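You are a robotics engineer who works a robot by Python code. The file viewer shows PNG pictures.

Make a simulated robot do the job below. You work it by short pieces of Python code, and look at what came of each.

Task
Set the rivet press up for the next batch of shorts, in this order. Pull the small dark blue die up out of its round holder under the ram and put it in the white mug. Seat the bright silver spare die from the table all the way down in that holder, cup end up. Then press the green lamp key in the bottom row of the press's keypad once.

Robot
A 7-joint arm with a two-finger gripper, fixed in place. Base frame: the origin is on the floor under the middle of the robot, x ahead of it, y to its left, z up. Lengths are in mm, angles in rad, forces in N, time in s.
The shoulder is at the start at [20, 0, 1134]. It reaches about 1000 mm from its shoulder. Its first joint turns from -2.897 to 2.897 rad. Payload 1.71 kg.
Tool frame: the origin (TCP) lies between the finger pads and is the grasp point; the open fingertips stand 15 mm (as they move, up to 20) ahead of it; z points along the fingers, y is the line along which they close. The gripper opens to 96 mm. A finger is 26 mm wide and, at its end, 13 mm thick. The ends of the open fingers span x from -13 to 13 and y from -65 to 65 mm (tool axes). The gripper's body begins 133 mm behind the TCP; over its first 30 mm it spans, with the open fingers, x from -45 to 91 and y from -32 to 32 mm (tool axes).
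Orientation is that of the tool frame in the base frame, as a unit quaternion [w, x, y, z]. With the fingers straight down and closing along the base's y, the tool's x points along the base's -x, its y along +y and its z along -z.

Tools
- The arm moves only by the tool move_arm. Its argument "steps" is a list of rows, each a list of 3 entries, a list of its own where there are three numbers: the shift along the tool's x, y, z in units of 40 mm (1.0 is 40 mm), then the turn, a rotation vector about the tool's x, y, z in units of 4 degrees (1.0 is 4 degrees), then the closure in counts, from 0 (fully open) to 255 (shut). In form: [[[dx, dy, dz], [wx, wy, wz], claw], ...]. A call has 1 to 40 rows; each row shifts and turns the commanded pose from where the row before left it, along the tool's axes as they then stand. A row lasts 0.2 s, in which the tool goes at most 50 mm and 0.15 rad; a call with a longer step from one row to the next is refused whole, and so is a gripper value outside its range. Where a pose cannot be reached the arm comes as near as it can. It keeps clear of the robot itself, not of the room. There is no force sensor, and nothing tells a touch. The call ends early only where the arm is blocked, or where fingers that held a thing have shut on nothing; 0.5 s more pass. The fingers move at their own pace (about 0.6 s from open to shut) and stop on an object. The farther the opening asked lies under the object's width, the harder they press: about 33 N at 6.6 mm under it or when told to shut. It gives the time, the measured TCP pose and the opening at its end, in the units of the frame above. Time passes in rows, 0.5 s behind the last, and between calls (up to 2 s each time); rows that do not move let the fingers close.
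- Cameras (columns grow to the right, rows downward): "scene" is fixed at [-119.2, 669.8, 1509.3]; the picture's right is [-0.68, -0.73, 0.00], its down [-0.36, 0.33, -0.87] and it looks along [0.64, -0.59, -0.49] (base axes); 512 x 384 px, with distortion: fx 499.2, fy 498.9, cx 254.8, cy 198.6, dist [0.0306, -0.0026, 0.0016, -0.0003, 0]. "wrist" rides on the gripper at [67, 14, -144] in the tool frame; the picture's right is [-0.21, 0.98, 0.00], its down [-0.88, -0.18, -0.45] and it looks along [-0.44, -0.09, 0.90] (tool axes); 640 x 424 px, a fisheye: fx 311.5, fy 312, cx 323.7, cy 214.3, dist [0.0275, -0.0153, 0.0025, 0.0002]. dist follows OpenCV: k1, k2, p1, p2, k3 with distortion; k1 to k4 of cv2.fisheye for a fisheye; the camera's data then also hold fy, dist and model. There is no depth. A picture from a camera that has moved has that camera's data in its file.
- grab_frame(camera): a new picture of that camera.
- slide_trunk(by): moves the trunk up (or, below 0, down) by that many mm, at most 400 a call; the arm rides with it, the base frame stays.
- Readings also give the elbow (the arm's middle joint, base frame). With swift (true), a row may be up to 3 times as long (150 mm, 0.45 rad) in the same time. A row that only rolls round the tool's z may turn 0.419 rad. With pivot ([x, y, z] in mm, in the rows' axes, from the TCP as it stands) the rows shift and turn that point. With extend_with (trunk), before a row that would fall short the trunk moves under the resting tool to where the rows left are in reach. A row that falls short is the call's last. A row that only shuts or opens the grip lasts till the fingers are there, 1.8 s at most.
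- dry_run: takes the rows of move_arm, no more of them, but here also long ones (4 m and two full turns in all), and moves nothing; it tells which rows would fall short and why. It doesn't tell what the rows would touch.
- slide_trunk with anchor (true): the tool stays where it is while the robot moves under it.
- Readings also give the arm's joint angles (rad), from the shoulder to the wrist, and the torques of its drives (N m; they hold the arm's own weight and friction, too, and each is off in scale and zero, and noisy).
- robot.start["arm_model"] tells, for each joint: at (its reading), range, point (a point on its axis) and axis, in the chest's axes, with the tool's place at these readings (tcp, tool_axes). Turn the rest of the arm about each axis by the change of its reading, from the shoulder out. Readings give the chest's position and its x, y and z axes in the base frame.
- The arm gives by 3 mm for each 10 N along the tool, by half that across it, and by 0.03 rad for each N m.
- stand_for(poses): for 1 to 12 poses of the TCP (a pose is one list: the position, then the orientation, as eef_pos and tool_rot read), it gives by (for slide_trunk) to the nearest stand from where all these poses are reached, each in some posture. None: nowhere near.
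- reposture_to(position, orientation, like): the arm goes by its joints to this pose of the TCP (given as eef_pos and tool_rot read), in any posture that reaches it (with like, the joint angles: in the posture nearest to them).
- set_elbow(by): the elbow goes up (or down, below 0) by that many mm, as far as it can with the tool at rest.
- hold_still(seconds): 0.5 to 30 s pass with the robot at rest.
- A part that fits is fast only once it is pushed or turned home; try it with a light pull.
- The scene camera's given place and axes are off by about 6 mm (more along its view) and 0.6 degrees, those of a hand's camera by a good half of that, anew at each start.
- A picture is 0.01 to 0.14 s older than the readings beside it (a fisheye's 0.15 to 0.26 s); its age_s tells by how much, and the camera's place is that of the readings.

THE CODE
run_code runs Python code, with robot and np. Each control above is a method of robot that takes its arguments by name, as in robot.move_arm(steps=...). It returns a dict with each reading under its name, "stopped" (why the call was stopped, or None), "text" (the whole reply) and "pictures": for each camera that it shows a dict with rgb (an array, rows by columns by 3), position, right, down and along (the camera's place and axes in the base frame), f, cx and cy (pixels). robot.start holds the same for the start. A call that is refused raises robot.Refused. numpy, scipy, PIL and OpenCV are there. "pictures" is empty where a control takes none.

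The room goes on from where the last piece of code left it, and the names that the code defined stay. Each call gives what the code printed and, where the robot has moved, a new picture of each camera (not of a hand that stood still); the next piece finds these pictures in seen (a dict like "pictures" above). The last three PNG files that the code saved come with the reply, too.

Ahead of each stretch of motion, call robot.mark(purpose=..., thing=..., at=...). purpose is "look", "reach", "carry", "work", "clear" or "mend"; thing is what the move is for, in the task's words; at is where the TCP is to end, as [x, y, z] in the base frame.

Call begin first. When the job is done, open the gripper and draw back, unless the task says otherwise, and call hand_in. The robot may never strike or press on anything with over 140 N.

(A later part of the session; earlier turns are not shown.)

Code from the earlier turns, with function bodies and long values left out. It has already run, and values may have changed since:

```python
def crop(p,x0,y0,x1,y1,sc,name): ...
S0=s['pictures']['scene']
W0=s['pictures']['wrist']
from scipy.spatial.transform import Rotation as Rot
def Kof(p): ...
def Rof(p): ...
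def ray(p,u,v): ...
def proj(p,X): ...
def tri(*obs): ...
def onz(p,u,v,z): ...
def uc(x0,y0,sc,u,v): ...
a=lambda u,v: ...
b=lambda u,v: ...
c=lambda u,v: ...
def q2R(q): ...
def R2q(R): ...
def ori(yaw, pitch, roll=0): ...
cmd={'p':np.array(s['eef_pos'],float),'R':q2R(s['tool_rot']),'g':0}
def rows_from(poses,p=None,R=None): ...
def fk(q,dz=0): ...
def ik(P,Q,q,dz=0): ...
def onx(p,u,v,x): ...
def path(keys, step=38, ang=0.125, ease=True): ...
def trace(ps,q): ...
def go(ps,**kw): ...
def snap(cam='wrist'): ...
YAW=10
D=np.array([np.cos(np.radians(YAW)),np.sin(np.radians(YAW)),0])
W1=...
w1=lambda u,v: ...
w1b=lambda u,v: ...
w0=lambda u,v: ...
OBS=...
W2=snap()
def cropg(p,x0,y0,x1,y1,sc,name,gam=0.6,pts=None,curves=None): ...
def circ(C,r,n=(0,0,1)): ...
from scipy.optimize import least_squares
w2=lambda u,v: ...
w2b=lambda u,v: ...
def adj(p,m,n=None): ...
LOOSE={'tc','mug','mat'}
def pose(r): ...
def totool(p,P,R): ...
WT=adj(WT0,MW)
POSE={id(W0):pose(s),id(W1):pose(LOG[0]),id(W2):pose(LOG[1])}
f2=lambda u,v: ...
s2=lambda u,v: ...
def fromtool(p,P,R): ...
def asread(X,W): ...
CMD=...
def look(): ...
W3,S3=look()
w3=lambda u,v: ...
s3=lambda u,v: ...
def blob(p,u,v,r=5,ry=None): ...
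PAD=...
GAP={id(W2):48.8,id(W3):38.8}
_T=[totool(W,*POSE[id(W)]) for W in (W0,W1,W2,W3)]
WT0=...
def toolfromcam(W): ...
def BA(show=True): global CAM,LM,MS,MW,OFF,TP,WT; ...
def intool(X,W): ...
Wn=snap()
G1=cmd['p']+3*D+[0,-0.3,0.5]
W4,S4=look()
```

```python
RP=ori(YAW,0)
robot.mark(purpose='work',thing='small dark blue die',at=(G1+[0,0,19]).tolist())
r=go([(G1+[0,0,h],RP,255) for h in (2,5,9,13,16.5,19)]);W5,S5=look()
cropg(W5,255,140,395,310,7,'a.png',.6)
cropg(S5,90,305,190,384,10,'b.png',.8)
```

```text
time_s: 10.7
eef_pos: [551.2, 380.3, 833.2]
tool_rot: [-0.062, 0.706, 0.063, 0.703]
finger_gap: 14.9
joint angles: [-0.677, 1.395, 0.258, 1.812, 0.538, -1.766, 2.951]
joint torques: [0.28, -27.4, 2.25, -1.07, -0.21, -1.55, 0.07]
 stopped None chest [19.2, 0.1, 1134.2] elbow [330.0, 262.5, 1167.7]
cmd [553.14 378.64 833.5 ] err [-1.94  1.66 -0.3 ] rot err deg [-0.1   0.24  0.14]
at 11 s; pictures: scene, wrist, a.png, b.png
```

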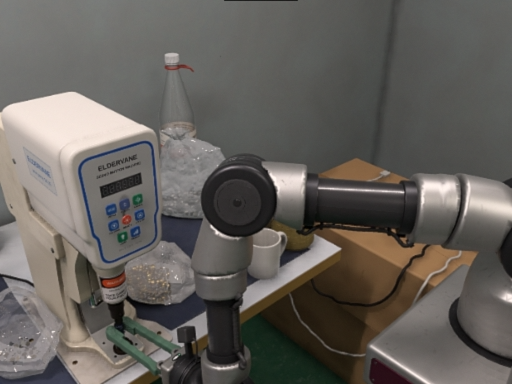

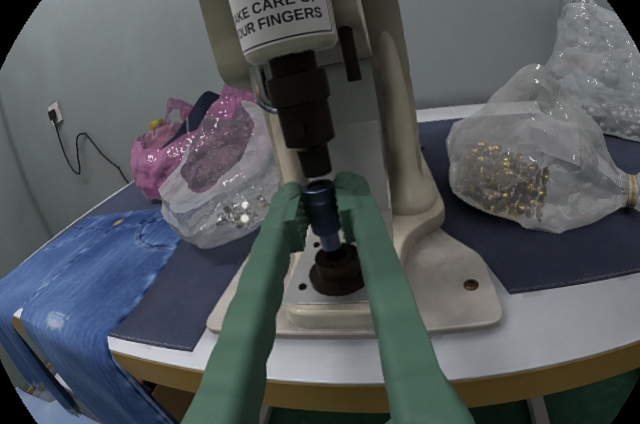

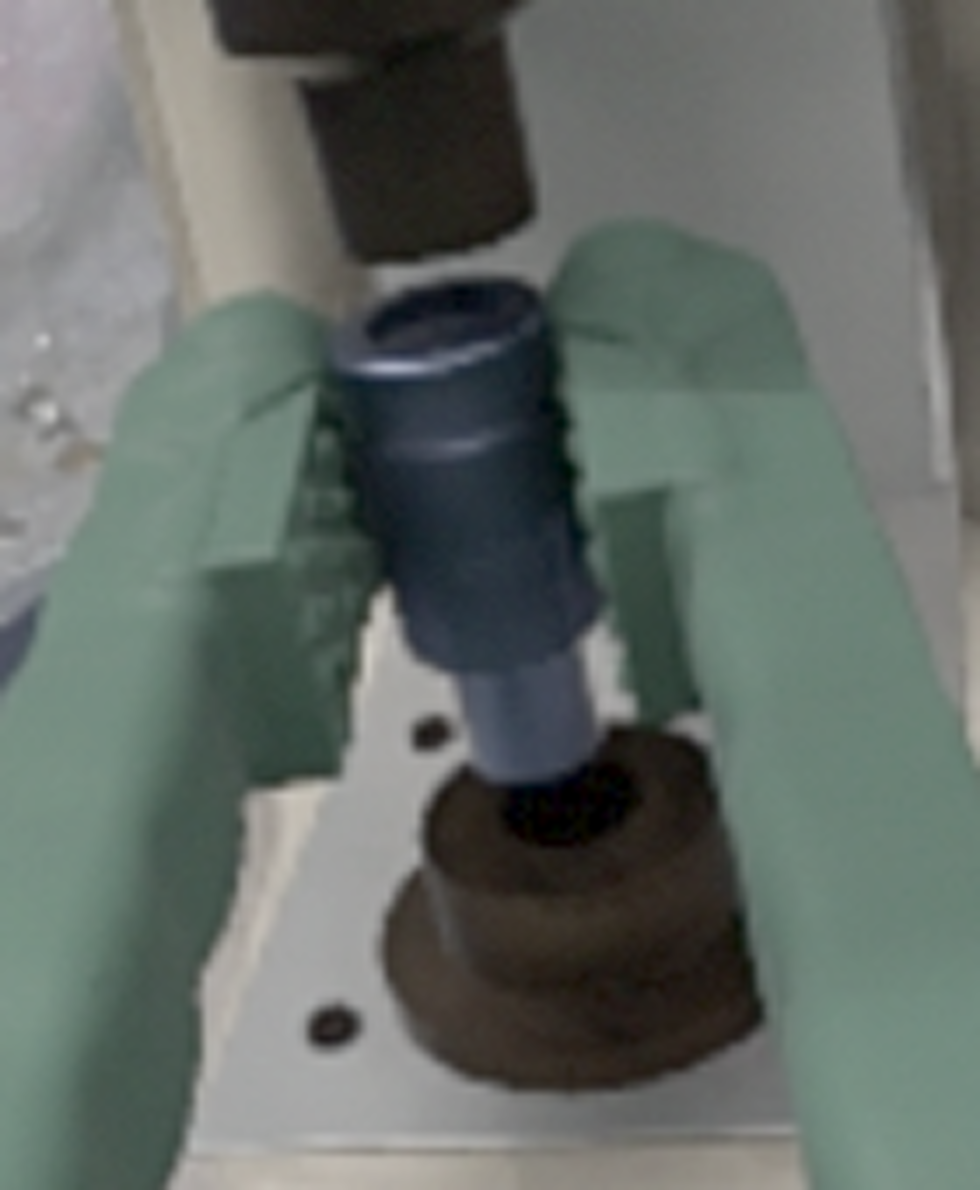

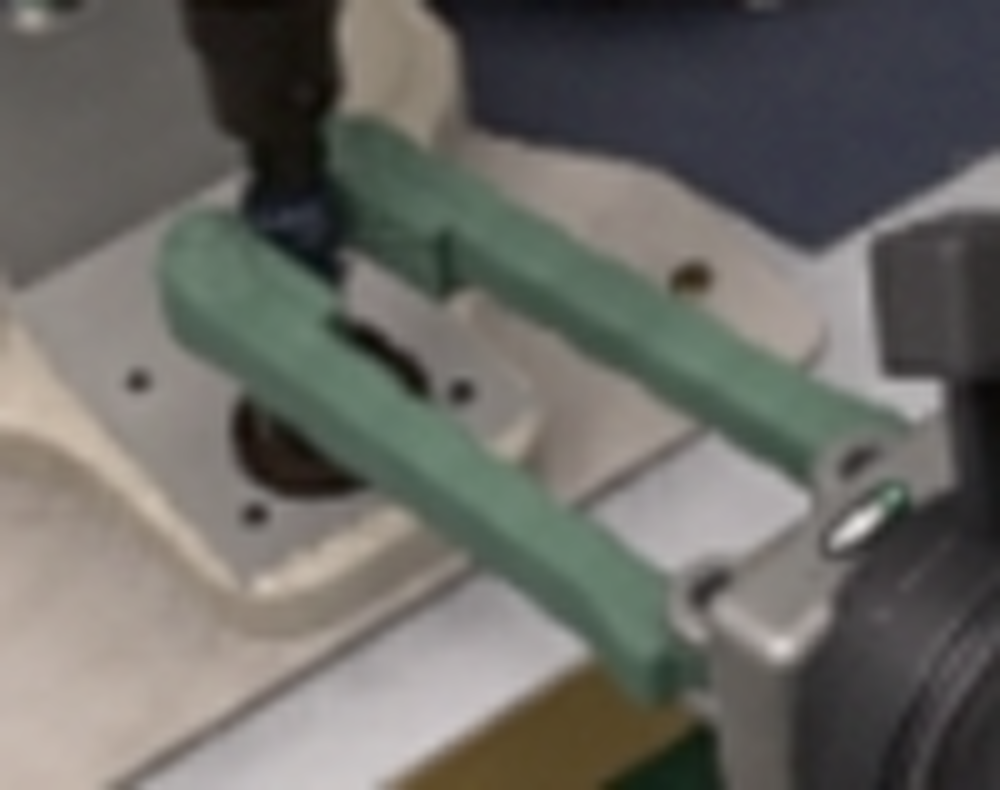

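```python
keys=[(*cmd['p'],YAW,0,0,255),(*(cmd['p']-35*D),YAW,0,0,255),(485,340,848,YAW,8,-10,255),(475,250,890,10,38,-52,255),(510,115,925,5,75,-130,255),(569,1,900,0,90,-180,255)]
ps=path(keys,step=36,ang=0.135)
t=robot.dry_run(steps=rows_from(ps+[(np.array([569,1,790.]),ori(0,90,-180),255),(np.array([569,1,890.]),ori(0,90,-180),255),(np.array([522,130,850.]),ori(0,90,-180),255),(np.array([522,130,778.]),ori(0,90,-180),255)]))['text'];print(len(ps),t)
print(np.array([p[0] for p in ps]).round(0).tolist())
if t.startswith('every'):
    robot.mark(purpose='carry',thing='small dark blue die',at=[569,1,790])
    r=go(ps);W6,S6=look()
    cropg(W6,200,100,640,340,3,'a.png',.8)
```

```text
28 every row is in reach
[[536.0, 377.0, 834.0], [504.0, 364.0, 836.0], [488.0, 346.0, 845.0], [483.0, 330.0, 852.0], [480.0, 316.0, 860.0], [478.0, 302.0, 866.0], [477.0, 290.0, 873.0], [476.0, 277.0, 879.0], [475.0, 265.0, 884.0], [475.0, 253.0, 889.0], [475.0, 241.0, 893.0], [476.0, 229.0, 898.0], [478.0, 217.0, 902.0], [480.0, 205.0, 906.0], [483.0, 194.0, 910.0], [487.0, 183.0, 914.0], [490.0, 171.0, 918.0], [495.0, 159.0, 921.0], [499.0, 146.0, 923.0], [504.0, 132.0, 924.0], [509.0, 118.0, 925.0], [515.0, 103.0, 924.0], [522.0, 86.0, 922.0], [531.0, 68.0, 919.0], [541.0, 50.0, 915.0], [552.0, 31.0, 909.0], [563.0, 11.0, 903.0], [569.0, 1.0, 900.0]]
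time_s: 16.9
eef_pos: [569.3, 2.1, 901.8]
tool_rot: [0.002, -0.001, 1.0, 0.001]
finger_gap: 14.9
joint angles: [0.175, 0.73, 0.25, 1.775, -0.274, 0.649, 0.227]
joint torques: [0.76, -25.86, 1.38, -4.96, -0.06, -0.17, 0.1]
 stopped None chest [19.2, 0.1, 1133.9] elbow [313.5, -41.2, 1408.5]
cmd [569.   1. 900.] err [0.3 1.1 1.8] rot err deg [ 0.11 -0.23  0.11]
at 17 s; pictures: scene, wrist, a.png
```

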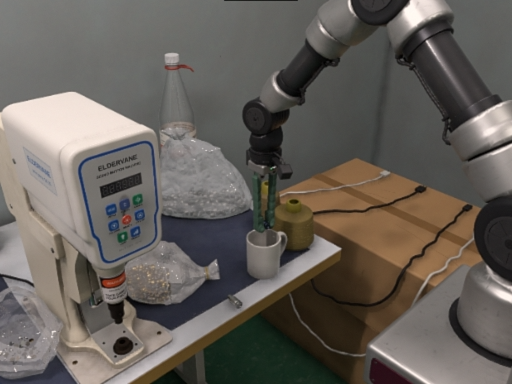

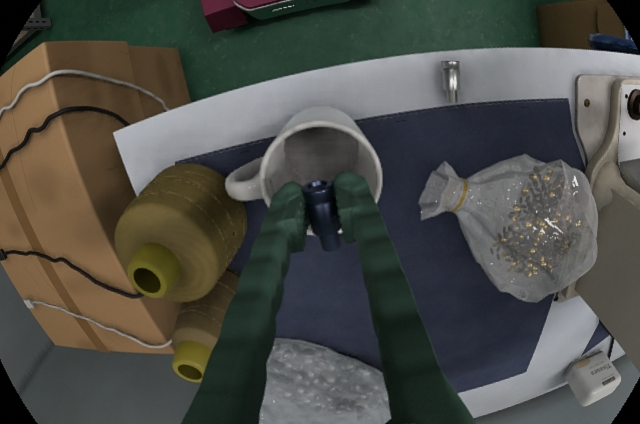

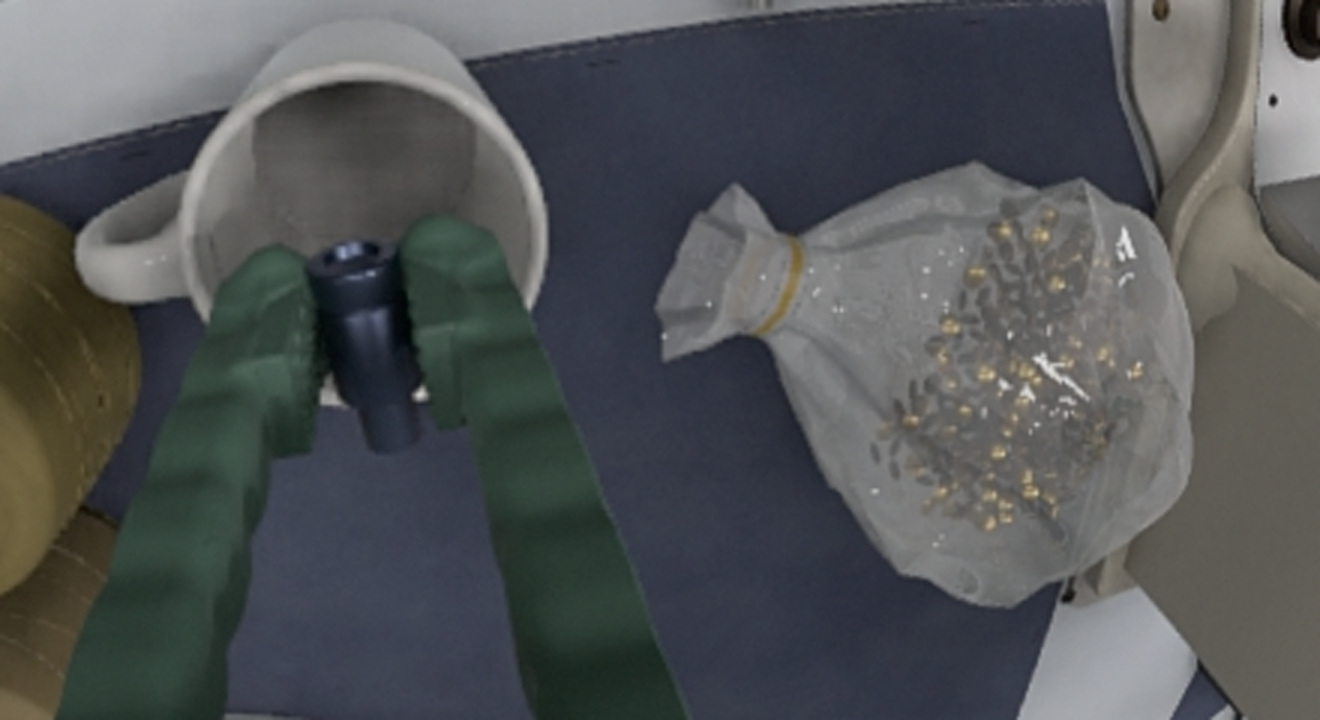

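```python
w6=lambda u,v:(W6,*uc(200,100,3,u,v))
OBS['pR']+=[blob(*w6(1161,10),5,6),blob(W4,470,261,10,8),blob(W5,471,285,10,8)]
OBS['sBR']+=[blob(*w6(1273,101),3,4)]
OBS['sFL']+=[blob(W5,302,286,6,5),blob(W4,293,262,5,4)]
OBS['sBL']+=[blob(W5,316,244.5,4,4)]
OBS['mat']+=[(W6,567.5,98.5)];OBS['tc']+=[(W6,113,132.5)]
BA()
C6=CAM[id(W6)];M=LM['mug']
cv=[circ(M,41),circ(M,37),circ([M[0],M[1],760],40),circ([M[0],M[1],766],36)]
cropg(C6,220,90,420,260,6,'a.png',.8,curves=cv)
cropg(CAM['s']|{'rgb':S6['rgb']},225,150,305,290,8,'b.png',.8,curves=cv)
cropg(C6,420,45,480,115,14,'c.png',.8)
```

```text
chi2 222.5708417634059 dof 171 MW [ 1.16 -1.52  1.89] [-0.17  0.09  0.02] sd [0.2  0.49 0.75] MS [ 0.93 -3.24  4.06] [-0.56  0.05  0.05] pad [  8.24  23.32 -20.45   0.37] camtool [  67.27   15.24 -141.63] off [0.02 0.64 0.55]
true-cmd [1.84 0.69 0.74] [-0.09 -0.03 -0.02]  read-cmd [2.  0.6 0.6]  cam-cmd [2.96 1.95 1.14]
true-cmd [ 0.19 -1.35 -0.52] [-0.06  0.02  0.23]  read-cmd [-0.83 -0.84 -0.67]  cam-cmd [ 0.78 -1.97  1.02]
true-cmd [0.26 0.91 2.74] [-0.01  0.18 -0.11]  read-cmd [-0.7  0.4  0.2]  cam-cmd [0.67 0.61 0.75]
true-cmd [-1.84  0.1  -0.28] [-0.04  0.19 -0.09]  read-cmd [-1.38 -0.62 -0.6 ]  cam-cmd [-1.63  1.01  0.67]
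true-cmd [-0.18  2.13 -0.35] [0.01 0.21 0.05]  read-cmd [-1.94  1.66 -0.3 ]  cam-cmd [1.9  1.46 1.34]
true-cmd [-0.08  0.9  -0.06] [-0.08  0.2  -0.1 ]  read-cmd [-0.54  1.66  0.1 ]  cam-cmd [-0.4   1.3   0.58]
true-cmd [-0.08  1.06  1.6 ] [ 0.16 -0.19  0.1 ]  read-cmd [0.3 1.1 1.8]  cam-cmd [0.09 0.61 1.95]
dietop [561.73 380.32 824.88] [0.85 0.31 0.48]
sFR [551.63 358.67 785.09] [0.87 0.31 0.56]
sFL [552.16 402.79 785.03] [0.9  0.39 0.55]
sBR [596.98 358.86 784.89] [0.87 0.34 0.59]
sBL [596.94 402.66 785.5 ] [1.03 0.41 0.66]
pR [561.99 301.61 768.14] [0.74 0.3  0.56]
pL [606.22 459.4  769.27] [1.22 0.6  0.91]
tc [ 500.23 -209.    758.35] [1.   1.86 2.12]
mug [569.35   0.63 854.82] [1.33 1.43 1.51]
mat [558.1  275.93 759.89] [0.95 0.48 0.85]
at 17 s; pictures: a.png, b.png, c.png
```

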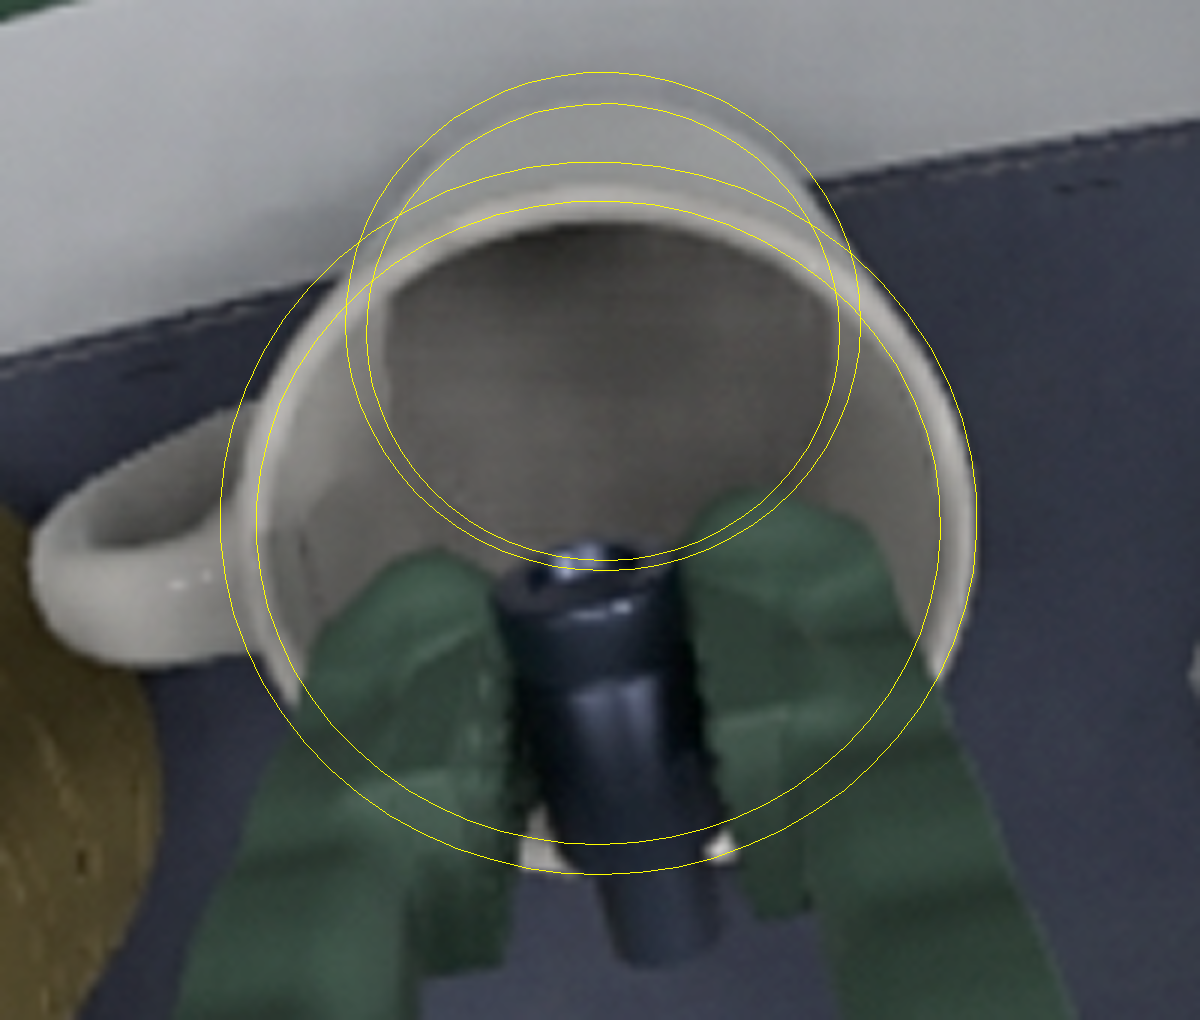

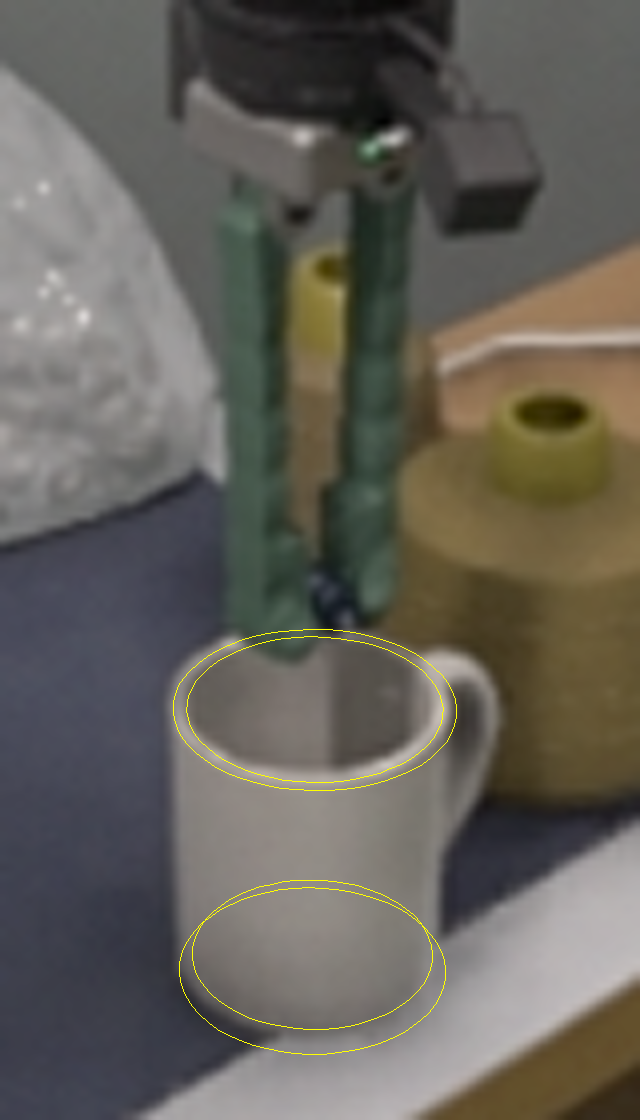

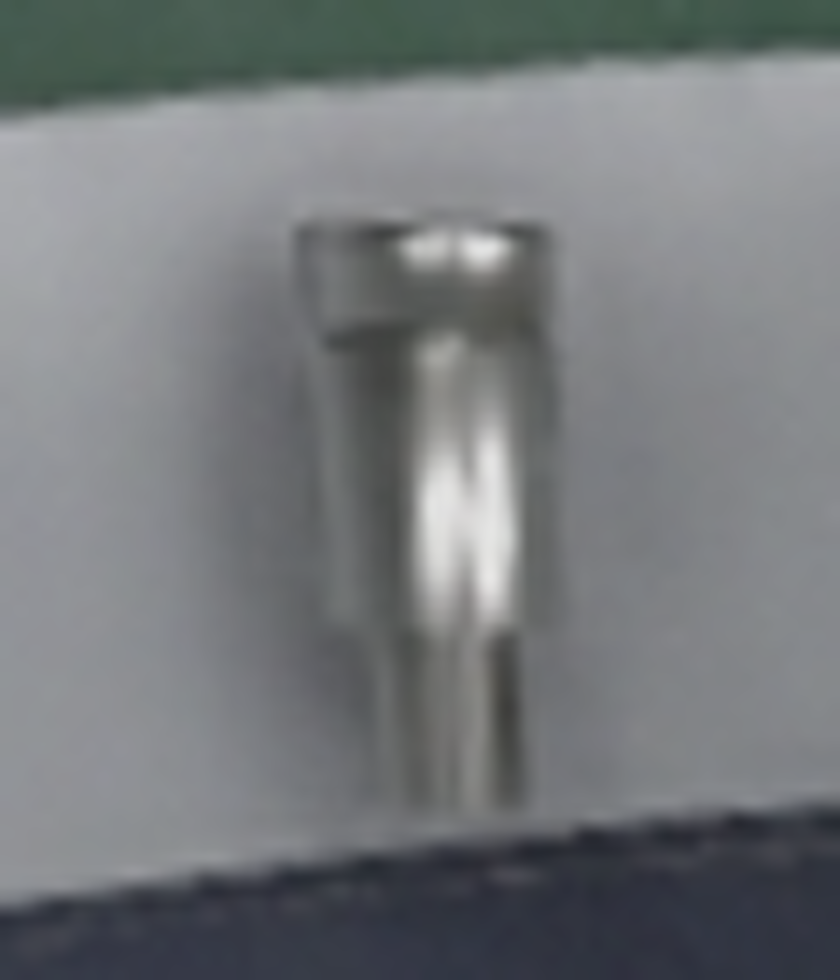

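```python
RD=ori(0,90,-180)
robot.mark(purpose='carry',thing='small dark blue die',at=[568.5,0.7,789.5])
r=go([(np.array([568.5,0.7,z]),RD,255) for z in (888,866,842,820,803,793,789.5)]);W7a,S7a=look()
robot.mark(purpose='clear',thing='small dark blue die',at=[568.5,0.7,789.5])
r=go([(cmd['p'],RD,200)]);W7,S7=look()
cropg(W7a,220,90,440,300,4,'a.png',.7);cropg(W7,220,90,440,300,4,'b.png',.7)
cropg(W7,480,40,600,160,8,'c.png',.8)
```

```text
time_s: 18.7
eef_pos: [568.5, 1.5, 790.9]
tool_rot: [0.001, 0.0, 1.0, 0.0]
finger_gap: 14.9
joint angles: [0.117, 0.942, 0.169, 1.751, -0.314, 0.457, 0.264]
joint torques: [0.44, -27.77, 1.66, -3.74, 0.06, -0.1, 0.12]
 stopped None chest [19.3, 0.1, 1133.9] elbow [368.1, -35.9, 1340.6]
cmd [568.5   0.7 789.5] err [0.  0.8 1.4] rot err deg [-0.   -0.11  0.  ]
time_s: 19.2
eef_pos: [568.5, 1.4, 791.1]
tool_rot: [0.0, -0.001, 1.0, 0.001]
finger_gap: 20.3
joint angles: [0.119, 0.942, 0.171, 1.749, -0.312, 0.459, 0.262]
joint torques: [0.26, -27.22, 1.64, -3.81, 0.07, -0.1, 0.12]
 stopped None chest [19.3, 0.1, 1133.9] elbow [368.4, -37.0, 1341.3]
cmd [568.5   0.7 789.5] err [0.  0.7 1.6] rot err deg [0.11 0.   0.11]
at 19 s; pictures: scene, wrist, a.png, b.png, c.png
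```

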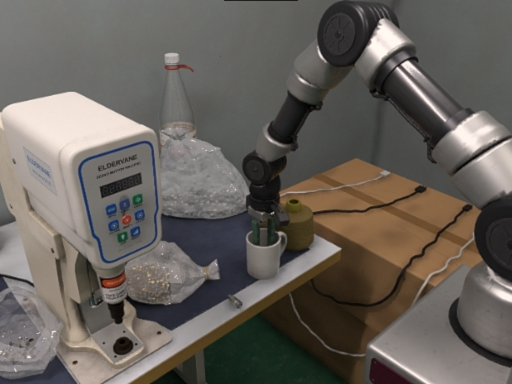

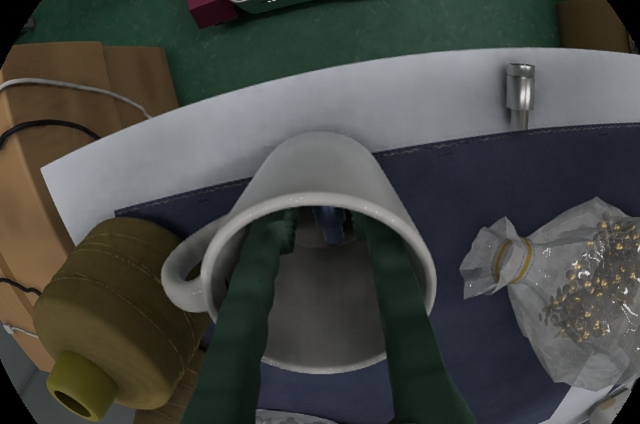

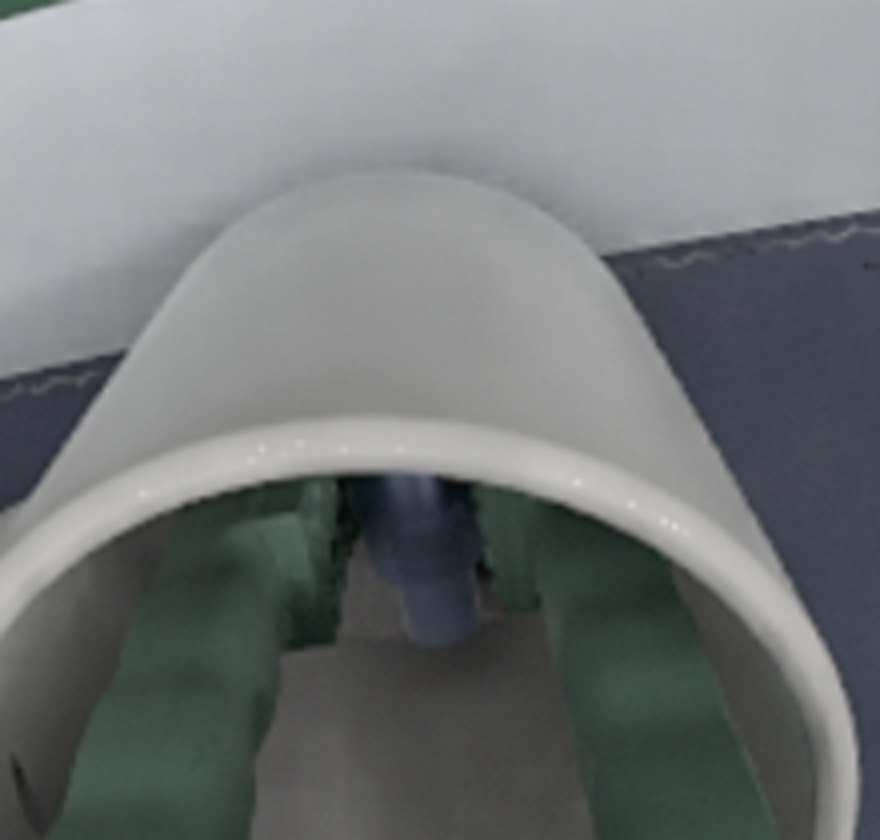

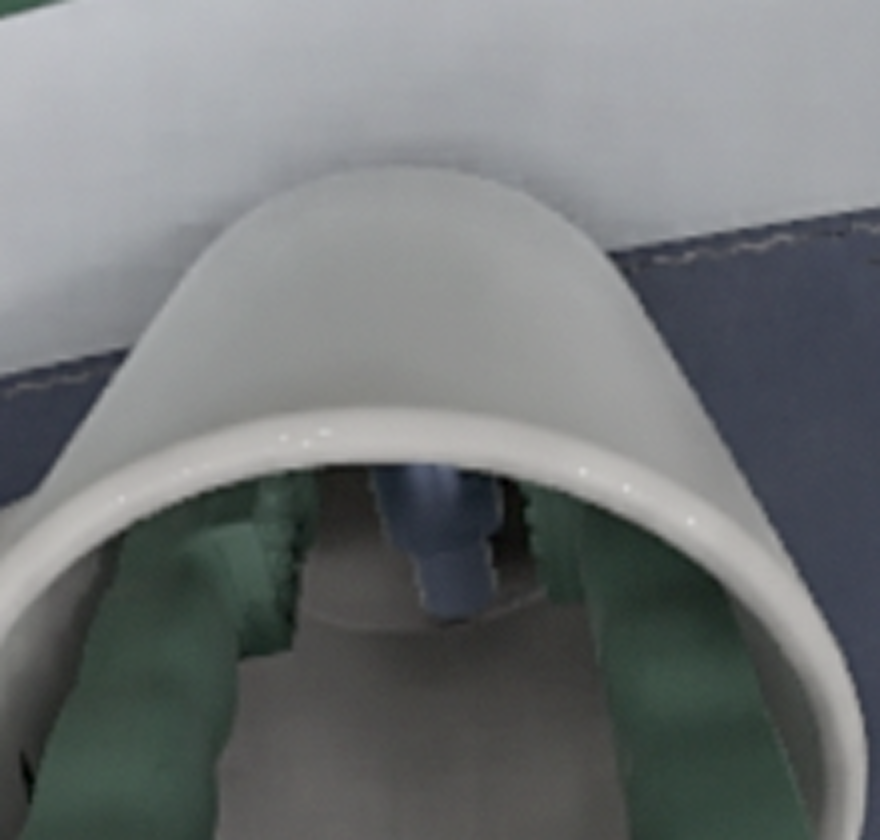

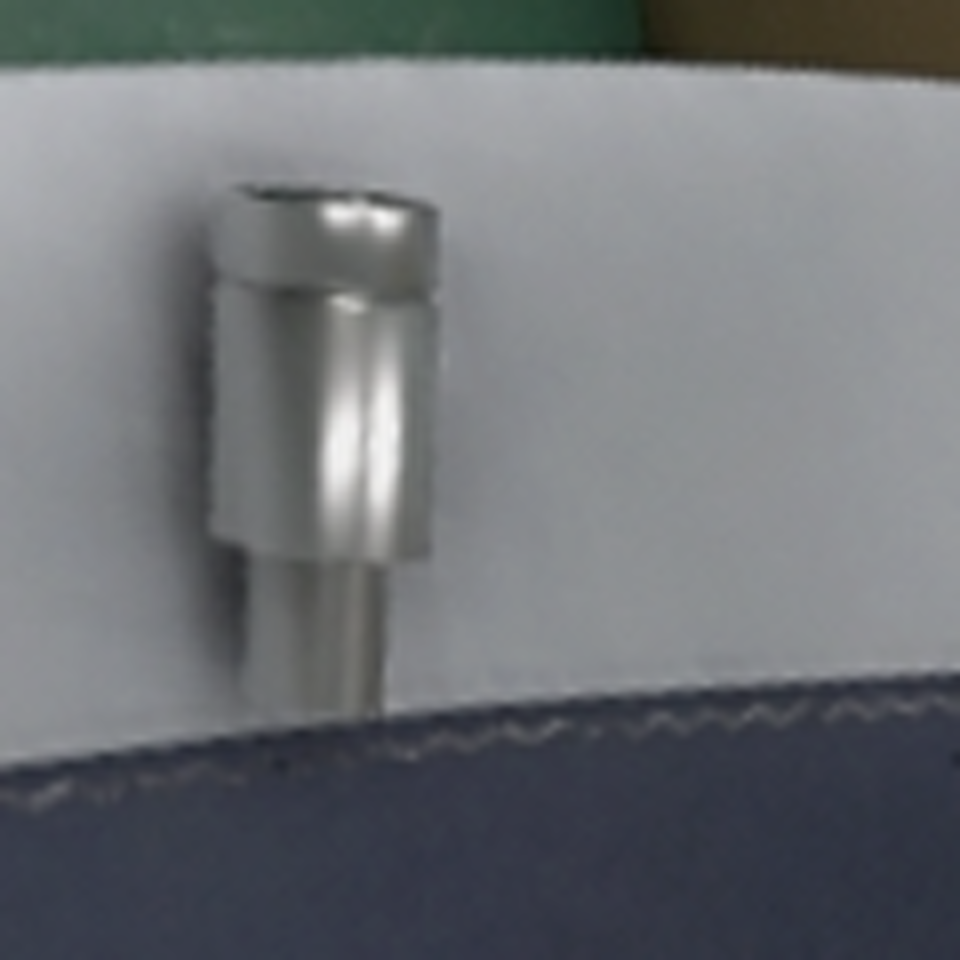

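```python
w7=lambda u,v:(W7,*uc(480,40,8,u,v)); w6c=lambda u,v:(W6,*uc(420,45,14,u,v))
OBS['tc']+=[(W7,41,168.5)]
OBS['mat2']=[(W7,114.5,210.5),(W6,176,162),w1b(795,636)];LOOSE|={'mat2','cup','sho','stem'}
OBS['cup']=[w7(327,197),w6c(424,224),w1b(142,292),(S0,*uc(215,280,20,485,512))]
OBS['sho']=[w7(321,548),w6c(445,628)]
OBS['stem']=[w7(314,712),w6c(453,806),w2b(1250,105)]
BA()
for W,pts in ((W7,[w7(327,197),w7(321,548),w7(314,712)]),(W6,[w6c(424,224),w6c(445,628),w6c(453,806)])):
    print([onz(CAM[id(W)],u,v,768) for _,u,v in pts])
def diecurves(cup,ax):
    ax=np.array(ax,float)/np.linalg.norm(ax);return [circ(cup,8,ax),circ(cup+26*ax,8,ax),circ(cup+26*ax,5,ax),circ(cup+38*ax,5,ax)]
cv=diecurves(LM['cup'],(LM['stem']-LM['cup'])*[1,1,0])
cropg(CAM[id(W7)],490,50,550,140,10,'a.png',.8,curves=cv);cropg(CAM[id(W2)],600,195,640,260,12,'b.png',.8,curves=cv)
```

```text
chi2 234.2807895534146 dof 197 MW [ 1.15 -1.56  1.84] [-0.17  0.09  0.01] sd [0.19 0.44 0.71] MS [ 0.95 -3.32  3.59] [-0.55  0.04  0.03] pad [  8.25  23.33 -20.4    0.37] camtool [  67.33   15.25 -141.66] off [0.03 0.72 0.71]
true-cmd [1.88 0.7  0.8 ] [-0.09 -0.04 -0.02]  read-cmd [2.  0.6 0.6]  cam-cmd [2.96 1.95 1.14]
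true-cmd [ 0.31 -1.36 -0.49] [-0.07  0.01  0.25]  read-cmd [-0.83 -0.84 -0.67]  cam-cmd [ 0.78 -1.97  1.02]
true-cmd [0.21 0.94 2.8 ] [-0.    0.18 -0.12]  read-cmd [-0.7  0.4  0.2]  cam-cmd [0.67 0.61 0.75]
true-cmd [-1.83  0.14 -0.25] [-0.04  0.19 -0.09]  read-cmd [-1.38 -0.62 -0.6 ]  cam-cmd [-1.63  1.01  0.67]
true-cmd [-0.16  2.17 -0.3 ] [0.01 0.21 0.06]  read-cmd [-1.94  1.66 -0.3 ]  cam-cmd [1.9  1.46 1.34]
true-cmd [-0.07  0.93 -0.02] [-0.08  0.2  -0.09]  read-cmd [-0.54  1.66  0.1 ]  cam-cmd [-0.4   1.3   0.58]
true-cmd [-0.    0.92  1.73] [ 0.15 -0.2   0.09]  read-cmd [0.3 1.1 1.8]  cam-cmd [0.09 0.61 1.95]
true-cmd [-0.06  1.29  1.44] [0.09 0.04 0.02]  read-cmd [0.  0.7 1.6]  cam-cmd [0.38 2.04 2.19]
dietop [561.78 380.35 824.94] [0.82 0.3  0.47]
sFR [551.71 358.7  785.1 ] [0.84 0.3  0.56]
sFL [552.21 402.84 785.06] [0.87 0.38 0.54]
sBR [597.08 358.89 784.9 ] [0.85 0.33 0.58]
sBL [597.02 402.71 785.53] [1.01 0.41 0.65]
pR [562.08 301.59 768.14] [0.71 0.28 0.55]
pL [606.28 459.47 769.25] [1.2  0.59 0.9 ]
tc [ 500.8  -209.3   758.42] [0.83 1.74 1.74]
mug [569.53   0.64 854.99] [1.31 1.41 1.48]
mat [558.19 275.9  759.89] [0.93 0.46 0.84]
mat2 [ 551.38 -144.45  761.57] [0.97 2.06 2.39]
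cup [510.94 129.74 768.95] [0.61 0.59 1.02]
sho [537.49 128.86 766.57] [0.98 2.3  4.03]
stem [549.62 127.24 767.92] [0.65 0.61 0.96]
[array([511.11, 130.42, 768.  ]), array([537.15, 127.91, 768.  ]), array([549.65, 126.91, 768.  ])]
[array([510.97, 130.21, 768.  ]), array([537.37, 128.26, 768.  ]), array([549.15, 127.52, 768.  ])]
at 19 s; pictures: a.png, b.png
```

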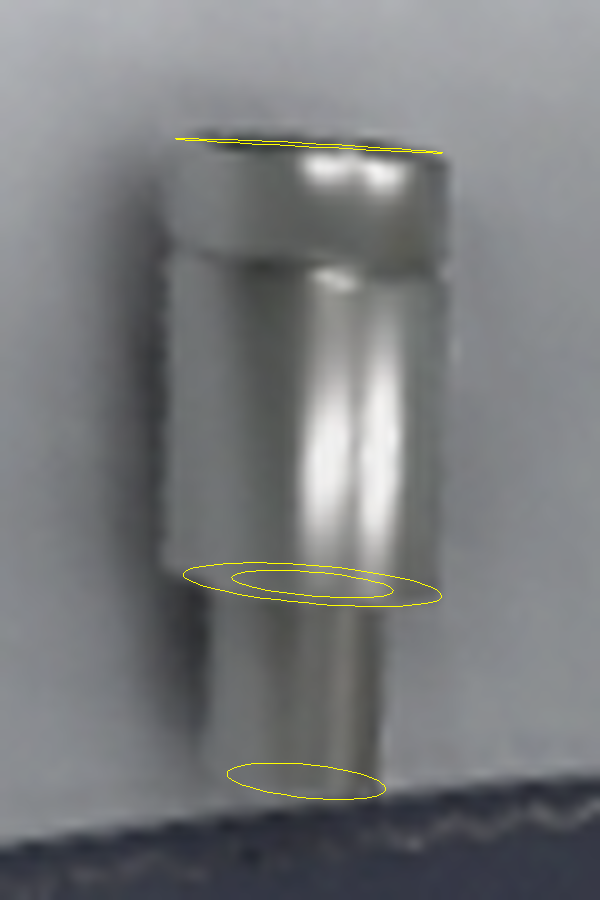

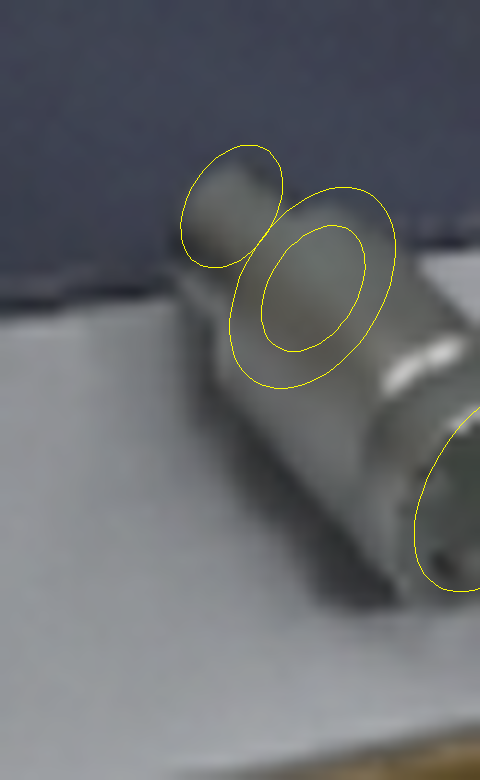

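```python
robot.mark(purpose='reach',thing='bright silver spare die',at=[521.5,128.3,780])
keys=[(568.5,0.7,789.5,0,90,-180,200),(568.5,0.7,880,0,90,-180,200),(558,32,898,-1,90,-180,190),(535,92,885,-3,90,-180,170),(522,126,845,-4.7,90,-180,160),(521.5,128.3,808,-4.7,90,-180,160)]
ps=path(keys,step=30);print(np.array([p[0] for p in ps]).round(0).tolist())
t=robot.dry_run(steps=rows_from(ps))['text'];print(t)
if t.startswith('every'):
    r=go(ps);W8,S8=look()
    cropg(WT|{'rgb':W8['rgb']},260,135,390,265,8,'a.png',.8,curves=diecurves(np.array([10.5,0,41]),[-1,0,0]))
```

```text
[[568.0, 1.0, 804.0], [568.0, 1.0, 833.0], [568.0, 1.0, 862.0], [567.0, 7.0, 888.0], [558.0, 32.0, 898.0], [548.0, 59.0, 895.0], [538.0, 85.0, 888.0], [529.0, 108.0, 874.0], [522.0, 124.0, 851.0], [522.0, 128.0, 822.0], [522.0, 128.0, 808.0]]
every row is in reach
time_s: 21.9
eef_pos: [521.8, 128.1, 808.3]
tool_rot: [-0.001, 0.041, 0.999, 0.002]
finger_gap: 35.1
joint angles: [-0.157, 0.866, 0.136, 1.869, -0.265, 0.408, 0.571]
joint torques: [0.62, -26.26, 1.41, -3.42, -0.01, -0.19, 0.05]
 stopped None chest [19.7, 1.5, 1132.9] elbow [348.9, 55.3, 1363.2]
cmd [521.5 128.3 808. ] err [ 0.3 -0.2  0.3] rot err deg [ 0.23  0.11 -0.  ]
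at 22 s; pictures: scene, wrist, a.png
```

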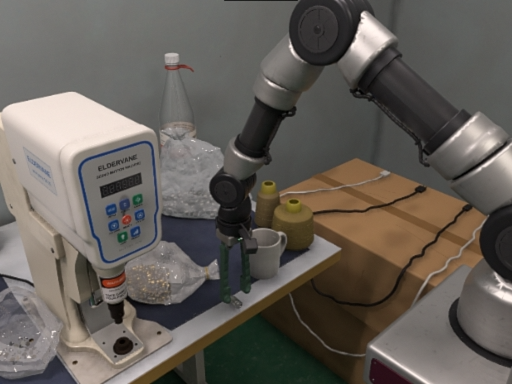

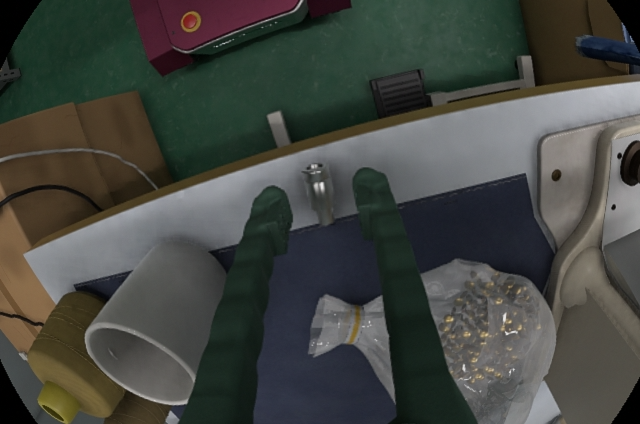

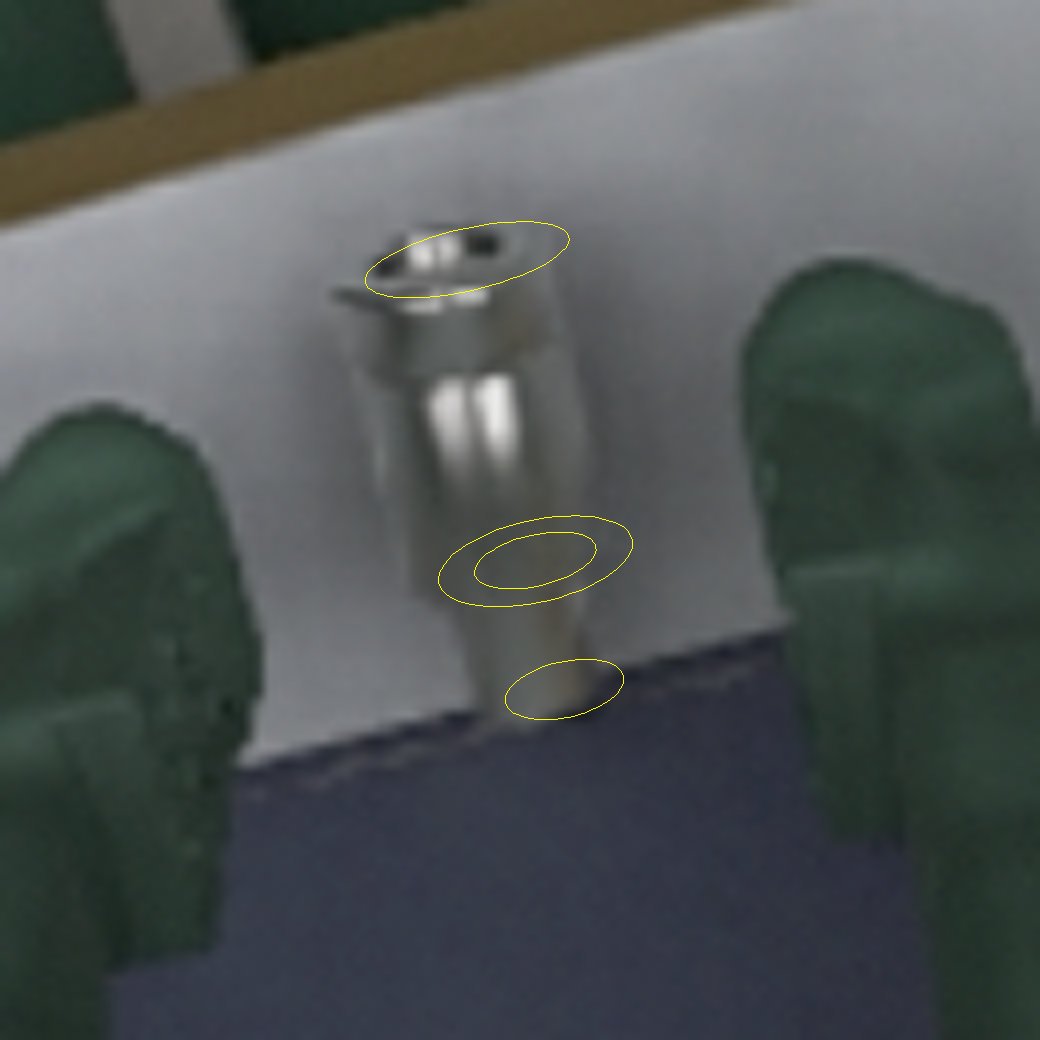

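```python
w8=lambda u,v:(W8,*uc(260,135,8,u,v))
OBS['cup']+=[w8(438,264)];OBS['stem']+=[w8(537,695)]
OBS['pR']+=[blob(W8,556,175,8,9)];OBS['sFR']+=[blob(W8,619,156,3,5)];OBS['sBR']+=[blob(W8,613,207,4,5)]
OBS['mat']+=[(W8,526,173)];OBS['mat2']+=[(W8,74,284)];OBS['tc']+=[(W8,23.5,254)]
BA()
for k in ('cup','stem','mat'):print(k,intool(LM[k],W8))
cropg(CAM[id(W8)],500,130,640,230,7,'a.png',.8,pts=[LM[k] for k in ('pR','sFR','sBR','mat')])
cropg(CAM['s']|{'rgb':S8['rgb']},205,265,265,320,16,'b.png',.8,pts=TP[id(W8)][0]+TP[id(W8)][1].apply([[0,y,20] for y in(-18,-30,18,30)]))
```

```text
chi2 262.35066856498463 dof 225 MW [ 1.18 -1.67  1.1 ] [-0.25  0.09 -0.09] sd [0.19 0.38 0.61] MS [ 0.69 -3.55  2.5 ] [-0.53  0.06 -0.06] pad [  8.28  23.42 -20.68   0.38] camtool [  67.74   15.36 -142.28] off [0.13 0.68 0.63]
true-cmd [1.86 0.68 0.77] [-0.09 -0.02 -0.02]  read-cmd [2.  0.6 0.6]  cam-cmd [2.96 1.95 1.14]
true-cmd [ 0.46 -1.61 -0.55] [-0.05  0.01  0.24]  read-cmd [-0.83 -0.84 -0.67]  cam-cmd [ 0.78 -1.97  1.02]
true-cmd [0.17 0.85 2.86] [-0.02  0.18 -0.13]  read-cmd [-0.7  0.4  0.2]  cam-cmd [0.67 0.61 0.75]
true-cmd [-1.8   0.09 -0.3 ] [-0.04  0.19 -0.09]  read-cmd [-1.38 -0.62 -0.6 ]  cam-cmd [-1.63  1.01  0.67]
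true-cmd [0.6  1.32 0.53] [0.16 0.04 0.09]  read-cmd [ 0.3 -0.2  0.3]  cam-cmd [ 1.67  1.25 -0.39]
true-cmd [-0.12  2.15 -0.33] [0.01 0.21 0.05]  read-cmd [-1.94  1.66 -0.3 ]  cam-cmd [1.9  1.46 1.34]
true-cmd [-0.05  0.88 -0.09] [-0.08  0.2  -0.1 ]  read-cmd [-0.54  1.66  0.1 ]  cam-cmd [-0.4   1.3   0.58]
true-cmd [0.03 0.7  1.62] [ 0.13 -0.19  0.07]  read-cmd [0.3 1.1 1.8]  cam-cmd [0.09 0.61 1.95]
true-cmd [0.03 1.08 1.19] [0.08 0.03 0.01]  read-cmd [0.  0.7 1.6]  cam-cmd [0.38 2.04 2.19]
dietop [561.46 380.24 824.96] [0.72 0.3  0.47]
sFR [551.58 358.51 784.97] [0.67 0.28 0.51]
sFL [551.85 402.72 784.93] [0.76 0.37 0.53]
sBR [596.76 358.67 784.84] [0.72 0.32 0.54]
sBL [596.67 402.6  785.42] [0.91 0.4  0.65]
pR [561.71 301.23 768.21] [0.59 0.25 0.52]
pL [605.9  459.38 769.04] [1.08 0.59 0.89]
tc [ 501.07 -210.29  758.51] [0.79 1.59 1.53]
mug [569.49   0.26 855.56] [1.31 1.41 1.46]
mat [557.04 275.89 760.77] [0.73 0.39 0.73]
mat2 [ 551.89 -146.11  760.46] [0.88 1.74 1.88]
cup [510.68 128.91 769.81] [0.53 0.44 0.92]
sho [537.18 128.42 767.13] [0.95 2.26 3.96]
stem [549.06 126.12 769.01] [0.58 0.45 0.86]
cup [11.29 -1.73 38.73]
stem [-27.19  -1.44  39.49]
mat [-23.13 148.47  48.14]
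at 22 s; pictures: a.png, b.png
```

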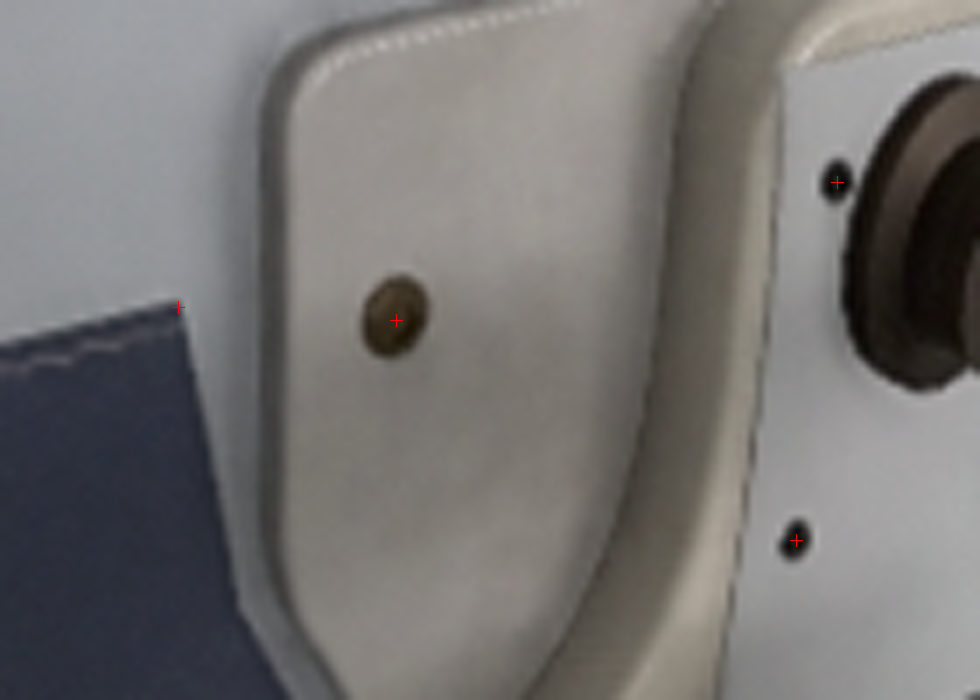

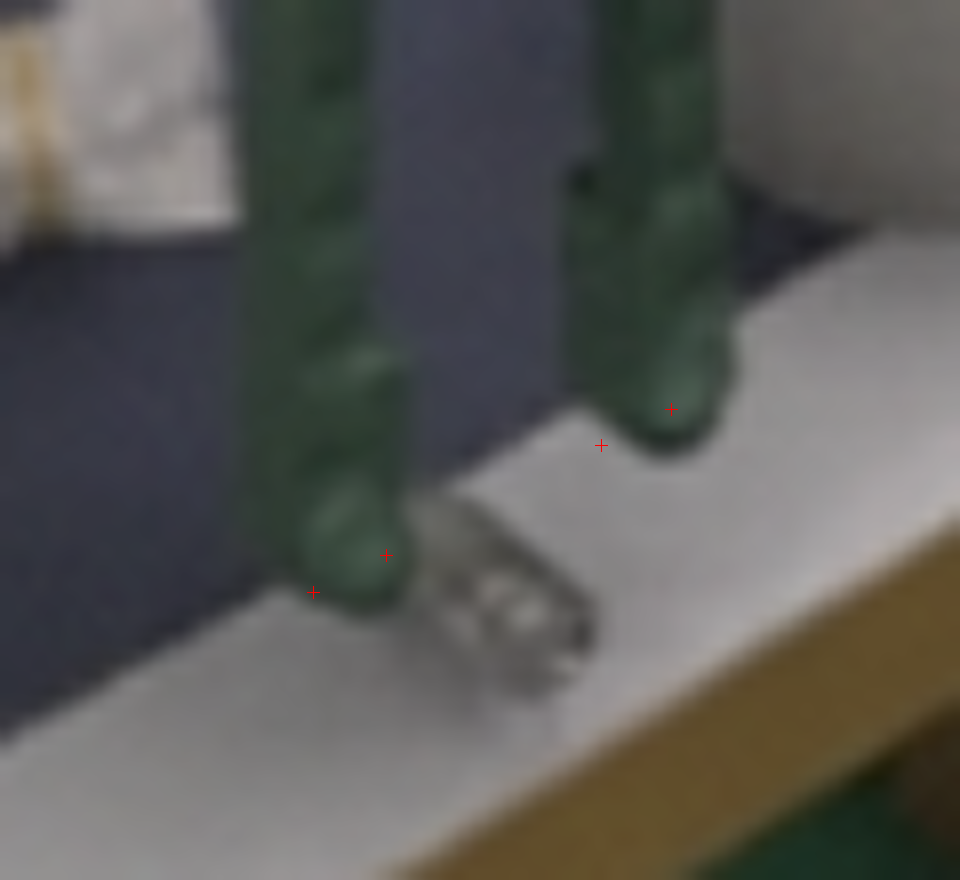

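```python
RS=cmd['R'];GS=cmd['p']+RS.apply([0.8,-1.8,27.5]);print(GS)
robot.mark(purpose='reach',thing='bright silver spare die',at=GS.tolist())
r=go([(GS+[0,0,17],RS,165),(GS+[0,0,6],RS,175),(GS,RS,185),(GS,RS,200),(GS,RS,255)]);W9,S9=look()
cropg(WT|{'rgb':W9['rgb']},255,140,395,280,7,'a.png',.7,curves=diecurves(np.array([10.5,0,12]),[-1,0,0]))
cropg(WT|{'rgb':W6['rgb']},255,140,395,280,7,'b.png',.7,curves=diecurves(np.array([10.5,0,12]),[-1,0,0]))
```

```text
[520.56 126.57 780.5 ]
time_s: 23.5
eef_pos: [520.2, 127.6, 779.4]
tool_rot: [-0.002, 0.04, 0.999, -0.001]
finger_gap: 16.3
joint angles: [-0.171, 0.922, 0.115, 1.857, -0.272, 0.363, 0.576]
joint torques: [0.47, -26.34, 1.13, -3.33, 0.04, -0.1, 0.1]
 stopped None chest [19.6, 1.7, 1132.8] elbow [360.6, 62.8, 1345.4]
cmd [520.56 126.57 780.5 ] err [-0.36  1.03 -1.1 ] rot err deg [-0.11  0.23  0.11]
at 24 s; pictures: scene, wrist, a.png, b.png
```

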